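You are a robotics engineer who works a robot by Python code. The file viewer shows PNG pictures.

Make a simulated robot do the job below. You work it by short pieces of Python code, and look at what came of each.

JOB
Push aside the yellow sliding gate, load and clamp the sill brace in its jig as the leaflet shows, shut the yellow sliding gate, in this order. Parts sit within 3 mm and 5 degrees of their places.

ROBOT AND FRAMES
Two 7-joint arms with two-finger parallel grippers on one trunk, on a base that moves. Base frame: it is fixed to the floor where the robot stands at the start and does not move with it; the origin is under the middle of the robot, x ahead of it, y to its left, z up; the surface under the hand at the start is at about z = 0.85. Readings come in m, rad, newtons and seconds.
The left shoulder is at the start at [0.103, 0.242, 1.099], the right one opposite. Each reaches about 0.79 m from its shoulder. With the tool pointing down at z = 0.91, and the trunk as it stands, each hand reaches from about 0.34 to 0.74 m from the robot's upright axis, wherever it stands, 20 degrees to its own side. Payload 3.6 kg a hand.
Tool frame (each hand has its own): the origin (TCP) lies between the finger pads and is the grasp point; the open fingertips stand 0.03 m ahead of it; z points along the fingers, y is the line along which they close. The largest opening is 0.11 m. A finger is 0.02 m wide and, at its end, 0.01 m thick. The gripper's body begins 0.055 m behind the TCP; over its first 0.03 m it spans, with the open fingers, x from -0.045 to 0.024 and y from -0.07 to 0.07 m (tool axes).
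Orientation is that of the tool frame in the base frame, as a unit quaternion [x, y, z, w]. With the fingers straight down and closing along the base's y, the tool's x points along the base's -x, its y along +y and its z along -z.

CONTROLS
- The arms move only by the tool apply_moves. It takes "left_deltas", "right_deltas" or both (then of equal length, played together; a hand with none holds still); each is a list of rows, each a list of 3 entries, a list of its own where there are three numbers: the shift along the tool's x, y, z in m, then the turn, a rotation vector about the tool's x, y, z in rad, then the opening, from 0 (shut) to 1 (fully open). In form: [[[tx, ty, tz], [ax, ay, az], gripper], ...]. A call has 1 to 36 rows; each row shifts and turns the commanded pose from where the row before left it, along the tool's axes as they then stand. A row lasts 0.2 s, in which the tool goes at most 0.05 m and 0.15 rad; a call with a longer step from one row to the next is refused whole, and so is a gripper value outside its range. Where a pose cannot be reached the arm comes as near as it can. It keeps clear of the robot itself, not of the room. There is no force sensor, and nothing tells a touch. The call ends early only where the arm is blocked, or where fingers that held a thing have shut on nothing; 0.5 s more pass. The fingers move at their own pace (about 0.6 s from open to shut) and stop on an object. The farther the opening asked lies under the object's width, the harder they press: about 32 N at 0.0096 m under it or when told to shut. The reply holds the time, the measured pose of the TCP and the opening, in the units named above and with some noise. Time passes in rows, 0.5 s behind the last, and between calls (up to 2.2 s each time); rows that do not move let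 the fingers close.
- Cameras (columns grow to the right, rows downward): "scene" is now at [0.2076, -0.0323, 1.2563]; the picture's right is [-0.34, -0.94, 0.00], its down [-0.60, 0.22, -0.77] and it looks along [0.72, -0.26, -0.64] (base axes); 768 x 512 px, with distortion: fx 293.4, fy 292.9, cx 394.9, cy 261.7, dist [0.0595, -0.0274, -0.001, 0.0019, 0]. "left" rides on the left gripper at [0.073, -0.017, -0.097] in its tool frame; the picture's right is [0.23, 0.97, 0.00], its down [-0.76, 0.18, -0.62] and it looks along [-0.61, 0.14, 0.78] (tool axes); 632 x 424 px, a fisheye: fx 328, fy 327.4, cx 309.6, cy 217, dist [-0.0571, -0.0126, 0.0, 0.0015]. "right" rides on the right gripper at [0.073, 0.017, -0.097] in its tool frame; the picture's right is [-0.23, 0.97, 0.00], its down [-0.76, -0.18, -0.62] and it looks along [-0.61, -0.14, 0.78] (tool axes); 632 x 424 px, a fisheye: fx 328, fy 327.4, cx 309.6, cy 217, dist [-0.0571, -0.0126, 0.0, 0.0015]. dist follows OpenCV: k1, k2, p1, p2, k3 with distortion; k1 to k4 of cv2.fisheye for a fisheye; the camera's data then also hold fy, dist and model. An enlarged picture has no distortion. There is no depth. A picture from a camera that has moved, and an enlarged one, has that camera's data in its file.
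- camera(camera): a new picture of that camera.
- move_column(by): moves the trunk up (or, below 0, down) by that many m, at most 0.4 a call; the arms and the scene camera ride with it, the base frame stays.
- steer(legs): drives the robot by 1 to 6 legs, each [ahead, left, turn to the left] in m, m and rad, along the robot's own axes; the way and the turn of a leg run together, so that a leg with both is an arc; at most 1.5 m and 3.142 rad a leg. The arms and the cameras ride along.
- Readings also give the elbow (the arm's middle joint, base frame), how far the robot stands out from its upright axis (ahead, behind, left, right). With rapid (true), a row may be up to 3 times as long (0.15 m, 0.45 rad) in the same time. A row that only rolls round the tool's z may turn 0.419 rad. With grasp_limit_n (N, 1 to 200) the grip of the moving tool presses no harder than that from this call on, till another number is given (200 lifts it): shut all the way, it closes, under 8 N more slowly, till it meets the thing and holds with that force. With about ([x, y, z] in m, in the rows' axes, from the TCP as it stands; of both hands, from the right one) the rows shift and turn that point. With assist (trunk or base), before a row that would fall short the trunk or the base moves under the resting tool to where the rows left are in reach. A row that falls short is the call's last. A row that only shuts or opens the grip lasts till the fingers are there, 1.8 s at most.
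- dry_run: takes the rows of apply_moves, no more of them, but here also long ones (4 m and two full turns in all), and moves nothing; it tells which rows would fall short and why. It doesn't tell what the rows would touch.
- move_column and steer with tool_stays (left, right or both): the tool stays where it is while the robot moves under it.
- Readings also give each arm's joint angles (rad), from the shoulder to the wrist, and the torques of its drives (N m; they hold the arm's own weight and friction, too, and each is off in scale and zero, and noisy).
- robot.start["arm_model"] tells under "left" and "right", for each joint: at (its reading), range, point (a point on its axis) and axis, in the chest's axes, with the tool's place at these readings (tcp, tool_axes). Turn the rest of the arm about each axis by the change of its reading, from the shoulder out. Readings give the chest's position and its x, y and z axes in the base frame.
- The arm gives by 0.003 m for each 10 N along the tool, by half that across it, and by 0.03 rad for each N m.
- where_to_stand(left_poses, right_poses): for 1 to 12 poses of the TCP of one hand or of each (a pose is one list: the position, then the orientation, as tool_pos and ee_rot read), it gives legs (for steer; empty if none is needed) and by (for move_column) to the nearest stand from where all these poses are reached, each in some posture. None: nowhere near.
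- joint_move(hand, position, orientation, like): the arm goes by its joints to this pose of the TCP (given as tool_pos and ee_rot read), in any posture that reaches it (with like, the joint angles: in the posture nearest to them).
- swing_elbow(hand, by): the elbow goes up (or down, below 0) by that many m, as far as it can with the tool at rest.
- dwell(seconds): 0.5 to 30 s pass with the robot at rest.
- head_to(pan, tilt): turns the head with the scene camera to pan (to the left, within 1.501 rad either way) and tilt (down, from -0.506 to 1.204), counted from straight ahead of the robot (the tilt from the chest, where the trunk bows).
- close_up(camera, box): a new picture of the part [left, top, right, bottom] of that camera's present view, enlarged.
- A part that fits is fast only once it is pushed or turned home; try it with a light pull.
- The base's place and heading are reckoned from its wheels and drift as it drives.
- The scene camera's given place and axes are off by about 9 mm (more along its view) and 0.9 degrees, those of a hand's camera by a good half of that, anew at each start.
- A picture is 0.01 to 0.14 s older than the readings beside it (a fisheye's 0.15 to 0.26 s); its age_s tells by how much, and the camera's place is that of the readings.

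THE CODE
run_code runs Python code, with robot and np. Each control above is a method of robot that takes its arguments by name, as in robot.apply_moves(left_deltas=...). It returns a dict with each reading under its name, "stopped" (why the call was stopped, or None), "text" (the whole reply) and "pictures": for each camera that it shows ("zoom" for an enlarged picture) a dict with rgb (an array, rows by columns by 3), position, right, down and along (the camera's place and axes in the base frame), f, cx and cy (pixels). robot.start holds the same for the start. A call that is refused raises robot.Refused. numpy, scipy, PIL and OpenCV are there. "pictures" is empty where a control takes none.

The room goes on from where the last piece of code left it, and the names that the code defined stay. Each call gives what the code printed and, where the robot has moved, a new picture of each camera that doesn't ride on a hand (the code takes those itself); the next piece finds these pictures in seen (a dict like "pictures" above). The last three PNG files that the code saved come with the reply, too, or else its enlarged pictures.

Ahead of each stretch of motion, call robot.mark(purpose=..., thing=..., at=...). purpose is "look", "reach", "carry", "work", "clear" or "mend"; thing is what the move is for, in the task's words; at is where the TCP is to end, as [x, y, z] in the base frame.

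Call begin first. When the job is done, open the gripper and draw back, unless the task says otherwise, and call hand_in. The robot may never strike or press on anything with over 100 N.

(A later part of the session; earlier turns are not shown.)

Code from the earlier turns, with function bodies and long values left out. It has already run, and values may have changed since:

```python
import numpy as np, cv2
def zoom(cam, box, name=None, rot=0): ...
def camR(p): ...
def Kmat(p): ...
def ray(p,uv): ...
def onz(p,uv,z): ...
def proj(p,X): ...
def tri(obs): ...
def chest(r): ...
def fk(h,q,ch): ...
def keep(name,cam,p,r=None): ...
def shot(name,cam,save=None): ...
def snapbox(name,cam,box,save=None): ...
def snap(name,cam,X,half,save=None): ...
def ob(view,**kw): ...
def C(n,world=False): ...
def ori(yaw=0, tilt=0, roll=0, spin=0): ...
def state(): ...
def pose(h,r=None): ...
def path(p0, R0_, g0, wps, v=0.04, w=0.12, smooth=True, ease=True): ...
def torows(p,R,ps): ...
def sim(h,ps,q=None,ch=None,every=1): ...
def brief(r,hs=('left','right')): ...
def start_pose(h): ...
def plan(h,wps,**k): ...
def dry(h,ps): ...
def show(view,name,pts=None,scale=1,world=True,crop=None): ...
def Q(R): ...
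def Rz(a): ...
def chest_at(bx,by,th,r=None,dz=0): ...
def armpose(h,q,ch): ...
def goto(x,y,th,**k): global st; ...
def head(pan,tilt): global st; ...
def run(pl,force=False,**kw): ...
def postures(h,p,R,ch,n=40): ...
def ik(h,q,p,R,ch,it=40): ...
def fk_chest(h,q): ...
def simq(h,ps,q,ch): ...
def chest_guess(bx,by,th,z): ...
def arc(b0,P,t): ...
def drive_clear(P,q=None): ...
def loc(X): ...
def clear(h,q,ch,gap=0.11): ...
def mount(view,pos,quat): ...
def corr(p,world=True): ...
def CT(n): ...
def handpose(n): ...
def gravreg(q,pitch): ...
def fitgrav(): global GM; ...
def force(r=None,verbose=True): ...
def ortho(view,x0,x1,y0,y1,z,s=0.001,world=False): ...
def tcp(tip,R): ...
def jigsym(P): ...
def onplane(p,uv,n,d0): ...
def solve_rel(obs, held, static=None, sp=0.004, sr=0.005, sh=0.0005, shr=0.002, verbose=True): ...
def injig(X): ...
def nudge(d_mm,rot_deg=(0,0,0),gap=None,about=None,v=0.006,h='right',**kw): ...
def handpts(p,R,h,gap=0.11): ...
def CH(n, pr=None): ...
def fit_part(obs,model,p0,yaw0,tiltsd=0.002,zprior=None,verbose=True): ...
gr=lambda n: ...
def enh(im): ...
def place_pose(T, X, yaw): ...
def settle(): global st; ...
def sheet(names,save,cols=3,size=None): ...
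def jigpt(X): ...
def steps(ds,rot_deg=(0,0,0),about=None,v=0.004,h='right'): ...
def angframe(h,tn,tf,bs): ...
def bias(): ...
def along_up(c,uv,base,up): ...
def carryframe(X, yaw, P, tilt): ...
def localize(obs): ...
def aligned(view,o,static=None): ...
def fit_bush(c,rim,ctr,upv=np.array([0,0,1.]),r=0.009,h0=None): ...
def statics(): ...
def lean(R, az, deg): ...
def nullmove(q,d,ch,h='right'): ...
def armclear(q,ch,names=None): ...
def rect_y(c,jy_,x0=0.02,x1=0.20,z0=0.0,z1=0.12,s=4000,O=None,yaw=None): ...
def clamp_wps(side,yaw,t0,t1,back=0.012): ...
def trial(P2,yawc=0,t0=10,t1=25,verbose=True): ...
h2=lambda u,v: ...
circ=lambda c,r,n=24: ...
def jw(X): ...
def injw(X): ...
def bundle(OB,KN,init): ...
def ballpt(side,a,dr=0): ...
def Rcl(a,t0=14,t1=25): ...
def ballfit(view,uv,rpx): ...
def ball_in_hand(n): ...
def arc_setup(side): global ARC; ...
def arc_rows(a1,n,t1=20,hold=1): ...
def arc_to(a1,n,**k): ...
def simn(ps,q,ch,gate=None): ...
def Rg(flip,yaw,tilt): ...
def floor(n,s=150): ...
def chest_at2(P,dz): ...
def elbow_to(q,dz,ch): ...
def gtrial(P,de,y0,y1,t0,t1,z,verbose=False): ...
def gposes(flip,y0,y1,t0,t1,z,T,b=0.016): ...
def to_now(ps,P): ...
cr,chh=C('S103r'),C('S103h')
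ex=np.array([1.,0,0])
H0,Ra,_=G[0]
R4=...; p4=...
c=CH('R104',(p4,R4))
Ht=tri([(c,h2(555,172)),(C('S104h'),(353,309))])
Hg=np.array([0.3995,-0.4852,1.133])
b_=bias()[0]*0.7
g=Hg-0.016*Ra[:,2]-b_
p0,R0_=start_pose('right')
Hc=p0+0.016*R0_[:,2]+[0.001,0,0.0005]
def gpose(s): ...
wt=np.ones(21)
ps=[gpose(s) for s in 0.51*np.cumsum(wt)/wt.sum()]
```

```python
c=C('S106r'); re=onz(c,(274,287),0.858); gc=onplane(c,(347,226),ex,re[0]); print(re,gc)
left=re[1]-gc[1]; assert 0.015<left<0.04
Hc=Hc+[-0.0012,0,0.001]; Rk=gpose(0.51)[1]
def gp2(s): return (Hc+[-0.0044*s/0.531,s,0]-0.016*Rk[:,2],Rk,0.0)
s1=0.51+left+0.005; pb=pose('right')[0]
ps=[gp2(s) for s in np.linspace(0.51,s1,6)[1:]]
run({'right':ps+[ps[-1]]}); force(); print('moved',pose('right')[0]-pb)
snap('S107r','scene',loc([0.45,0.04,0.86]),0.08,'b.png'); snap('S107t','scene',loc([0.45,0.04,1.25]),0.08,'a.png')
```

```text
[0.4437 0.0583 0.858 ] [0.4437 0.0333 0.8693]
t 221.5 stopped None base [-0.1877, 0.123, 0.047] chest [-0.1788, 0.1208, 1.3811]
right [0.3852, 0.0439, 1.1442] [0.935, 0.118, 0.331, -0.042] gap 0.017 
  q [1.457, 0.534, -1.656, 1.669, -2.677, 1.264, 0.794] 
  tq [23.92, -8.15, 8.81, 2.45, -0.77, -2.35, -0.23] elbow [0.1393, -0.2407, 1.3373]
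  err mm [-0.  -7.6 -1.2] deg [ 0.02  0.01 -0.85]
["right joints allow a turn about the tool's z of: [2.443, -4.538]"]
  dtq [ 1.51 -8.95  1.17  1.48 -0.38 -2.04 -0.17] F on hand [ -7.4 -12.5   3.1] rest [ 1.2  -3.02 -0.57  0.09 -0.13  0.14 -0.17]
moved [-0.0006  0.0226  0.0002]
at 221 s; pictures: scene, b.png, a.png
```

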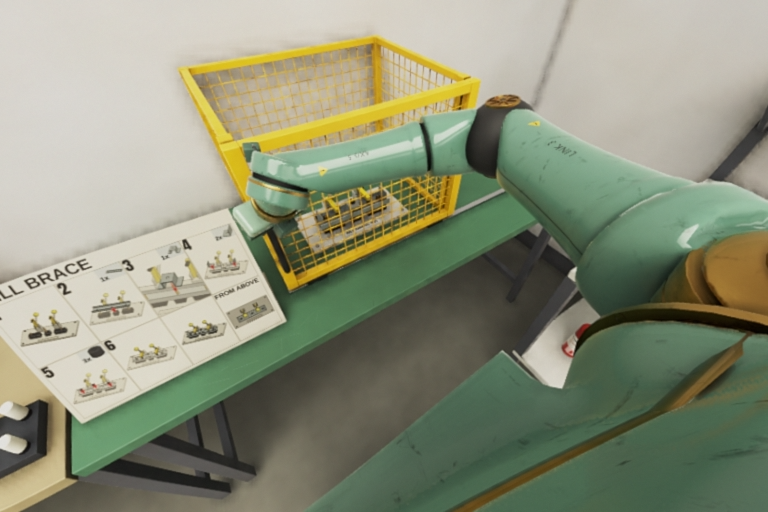

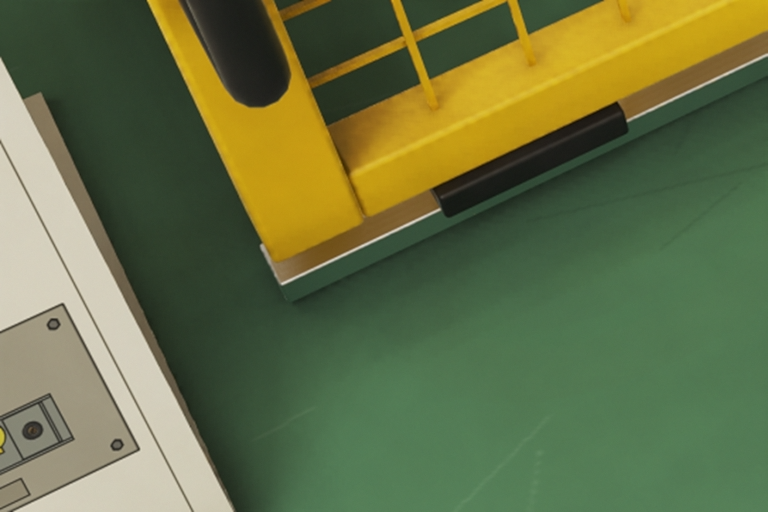

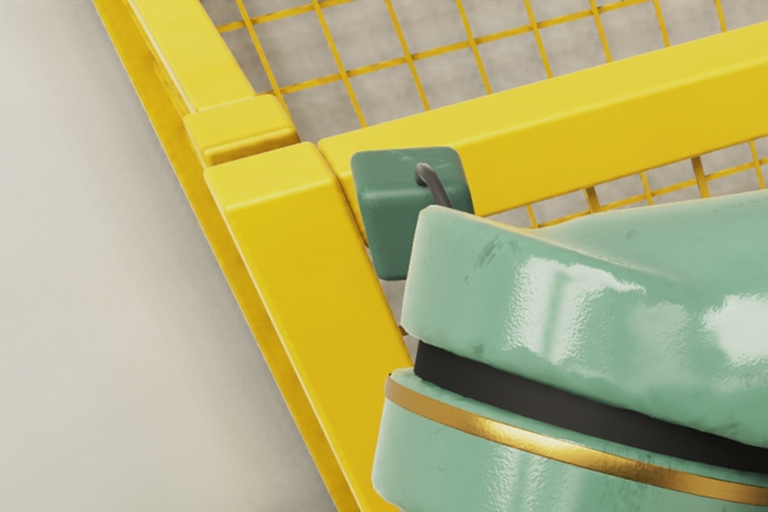

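```python
p0,R0_=start_pose('right'); pr,Rr=pose('right'); rel=pr+[-0.001,0.002,0]
e1=rel+[-0.05,-0.014,0.025]; e2=rel+[-0.13,-0.07,0.03]; Re=Rg(1,20,22)
ps=[(p0,R0_,0.06)]+path(p0,R0_,0.06,[(e1,R0_,0.07),(e2,Re,0.11)],v=0.03)
sim('right',ps); dry('right',ps)
robot.mark(purpose='clear',thing="yellow sliding gate's handle",at=[float(x) for x in e2])
run({'right':ps})
snap('S108r','scene',loc([0.45,0.04,0.86]),0.08,'b.png'); snap('S108t','scene',loc([0.45,0.04,1.25]),0.08,'a.png'); snap('S108j','scene',jigpt([0.02,0,0.03]),0.13,'c.png')
```

```text
0 [0.385 0.052 1.145] [ 1.46  0.51 -1.66  1.65 -2.67  1.26  0.79] 0.0 el [ 0.14 -0.23  1.34] (0.045, 'postFL', 'hand')
1 [0.374 0.047 1.151] [ 1.47  0.54 -1.66  1.72 -2.69  1.29  0.8 ] 0.0 el [ 0.14 -0.24  1.34] (0.058, 'postFL', 'hand')
2 [0.352 0.038 1.161] [ 1.49  0.6  -1.67  1.83 -2.7   1.34  0.83] 0.0 el [ 0.13 -0.26  1.35] (0.082, 'postFL', 'hand')
3 [0.33  0.027 1.167] [ 1.52  0.65 -1.67  1.93 -2.68  1.39  0.82] 0.0 el [ 0.12 -0.27  1.36] (0.103, 'postFL', 'hand')
4 [0.308 0.013 1.171] [ 1.55  0.71 -1.68  2.   -2.61  1.42  0.78] 0.0 el [ 0.12 -0.29  1.36] (0.119, 'postFL', 'hand')
5 [ 0.286 -0.002  1.172] [ 1.57  0.76 -1.68  2.05 -2.52  1.46  0.71] 0.0 el [ 0.11 -0.3   1.37] (0.132, 'postFL', 'hand')
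6 [ 0.265 -0.017  1.174] [ 1.6   0.81 -1.69  2.1  -2.44  1.49  0.65] 0.0 el [ 0.1  -0.31  1.38] (0.146, 'postFL', 'hand')
7 [ 0.254 -0.024  1.174] [ 1.61  0.83 -1.69  2.12 -2.39  1.51  0.61] 0.0 el [ 0.09 -0.32  1.38] (0.154, 'postFL', 'hand')
every row is in reach
t 223.8 stopped None base [-0.1877, 0.1232, 0.049] chest [-0.1775, 0.1235, 1.3795]
right [0.2577, -0.0242, 1.1734] [0.966, 0.172, 0.19, -0.032] gap 0.11 
  q [1.621, 0.84, -1.698, 2.121, -2.391, 1.501, 0.609] 
  tq [18.89, -0.17, 6.93, 0.49, -0.26, -0.14, -0.06] elbow [0.0934, -0.3192, 1.3788]
  err mm [ 3.5 -0.1 -0.8] deg [-0.12 -0.27  0.15]
["right joints allow a turn about the tool's z of: [2.793, -4.014]"]
at 224 s; pictures: scene, b.png, a.png, c.png
```

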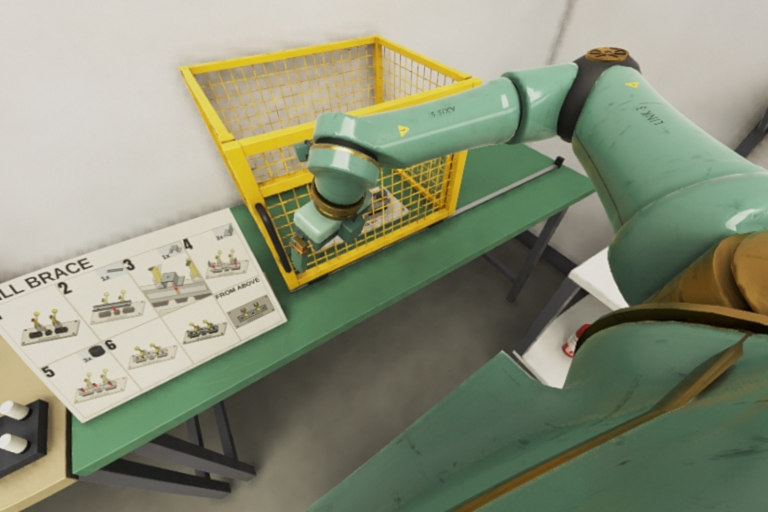

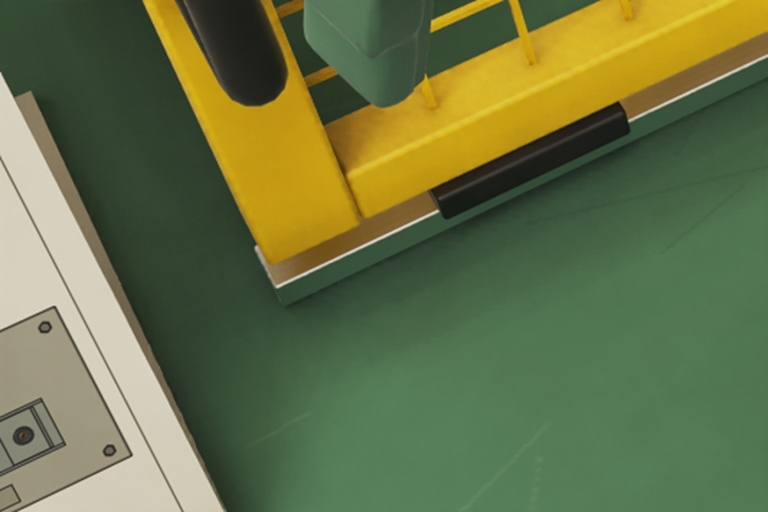

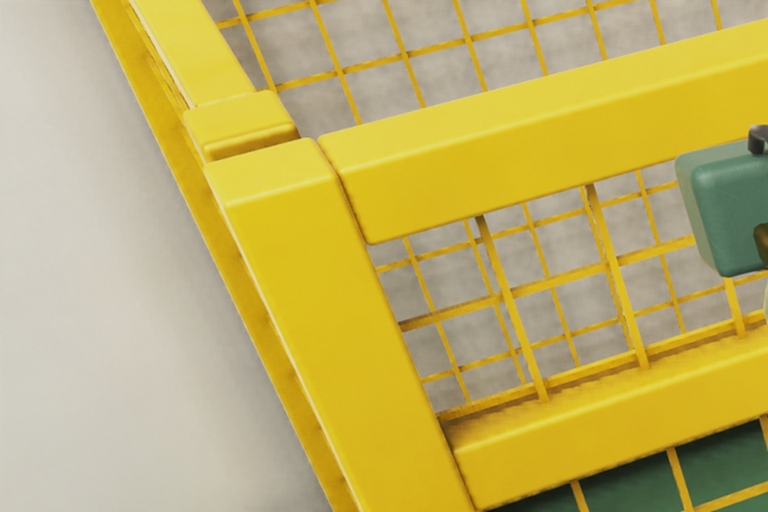

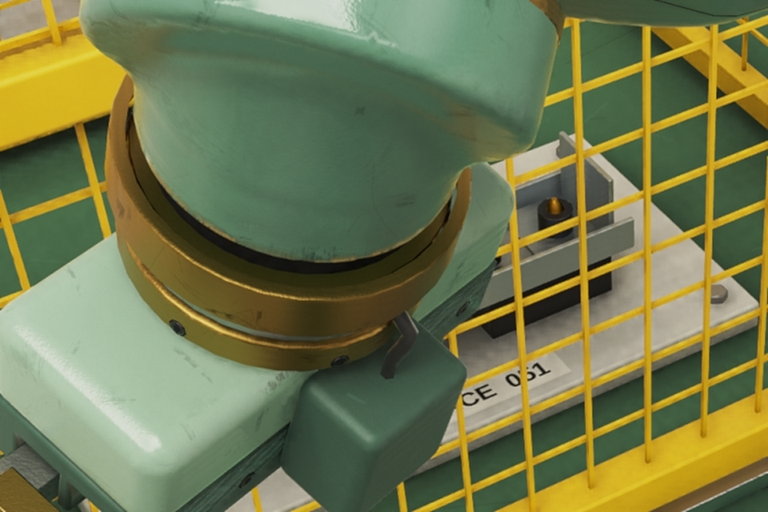

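```python
c=C('S108r'); re=onz(c,(275,288),0.858); gc=onplane(c,(270,263),ex,re[0]); print('gate gap mm',(re[1]-gc[1])*1000)
shot('L109','left','a.png'); shot('R109','right','b.png'); snap('L109z','left',jigpt([0.02,0,0.04]),0.16,'c.png')
```

```text
gate gap mm 1.6080624716122704
at 224 s; pictures: a.png, b.png, c.png
```

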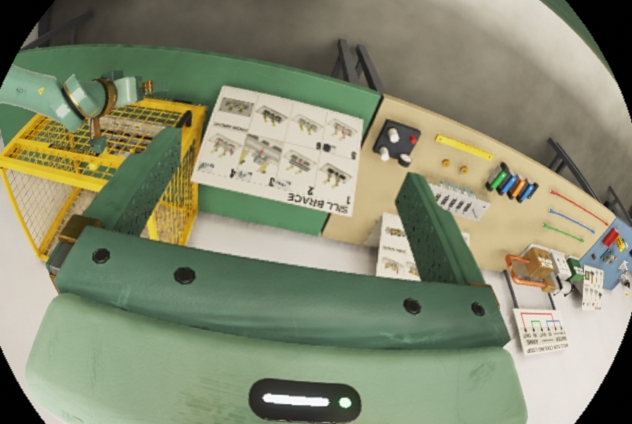

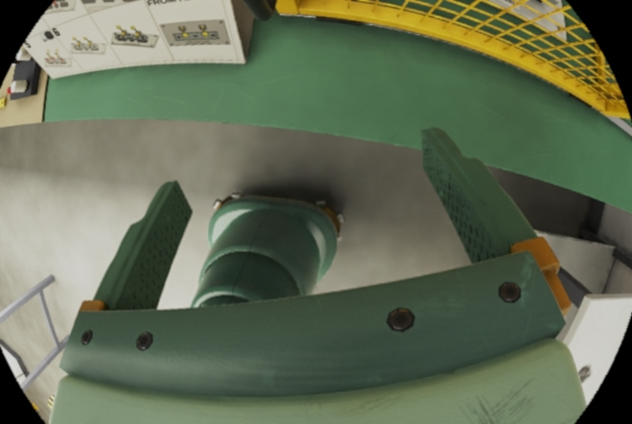

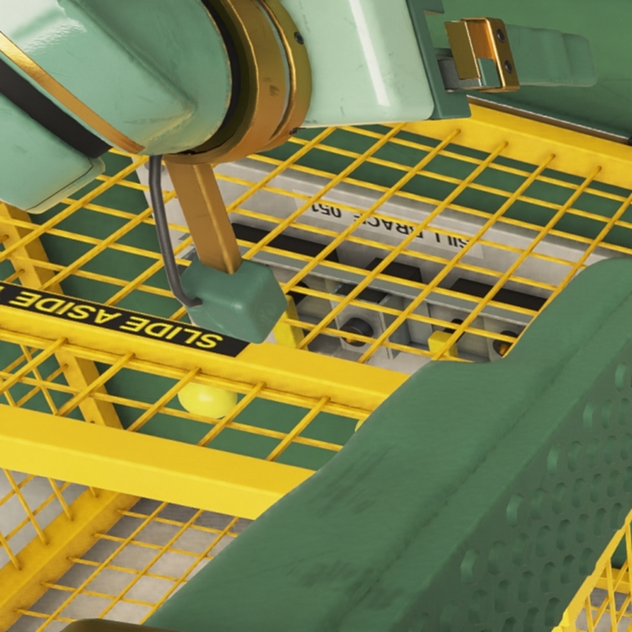

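Request:
hand_in()

```text
Handed in.
```

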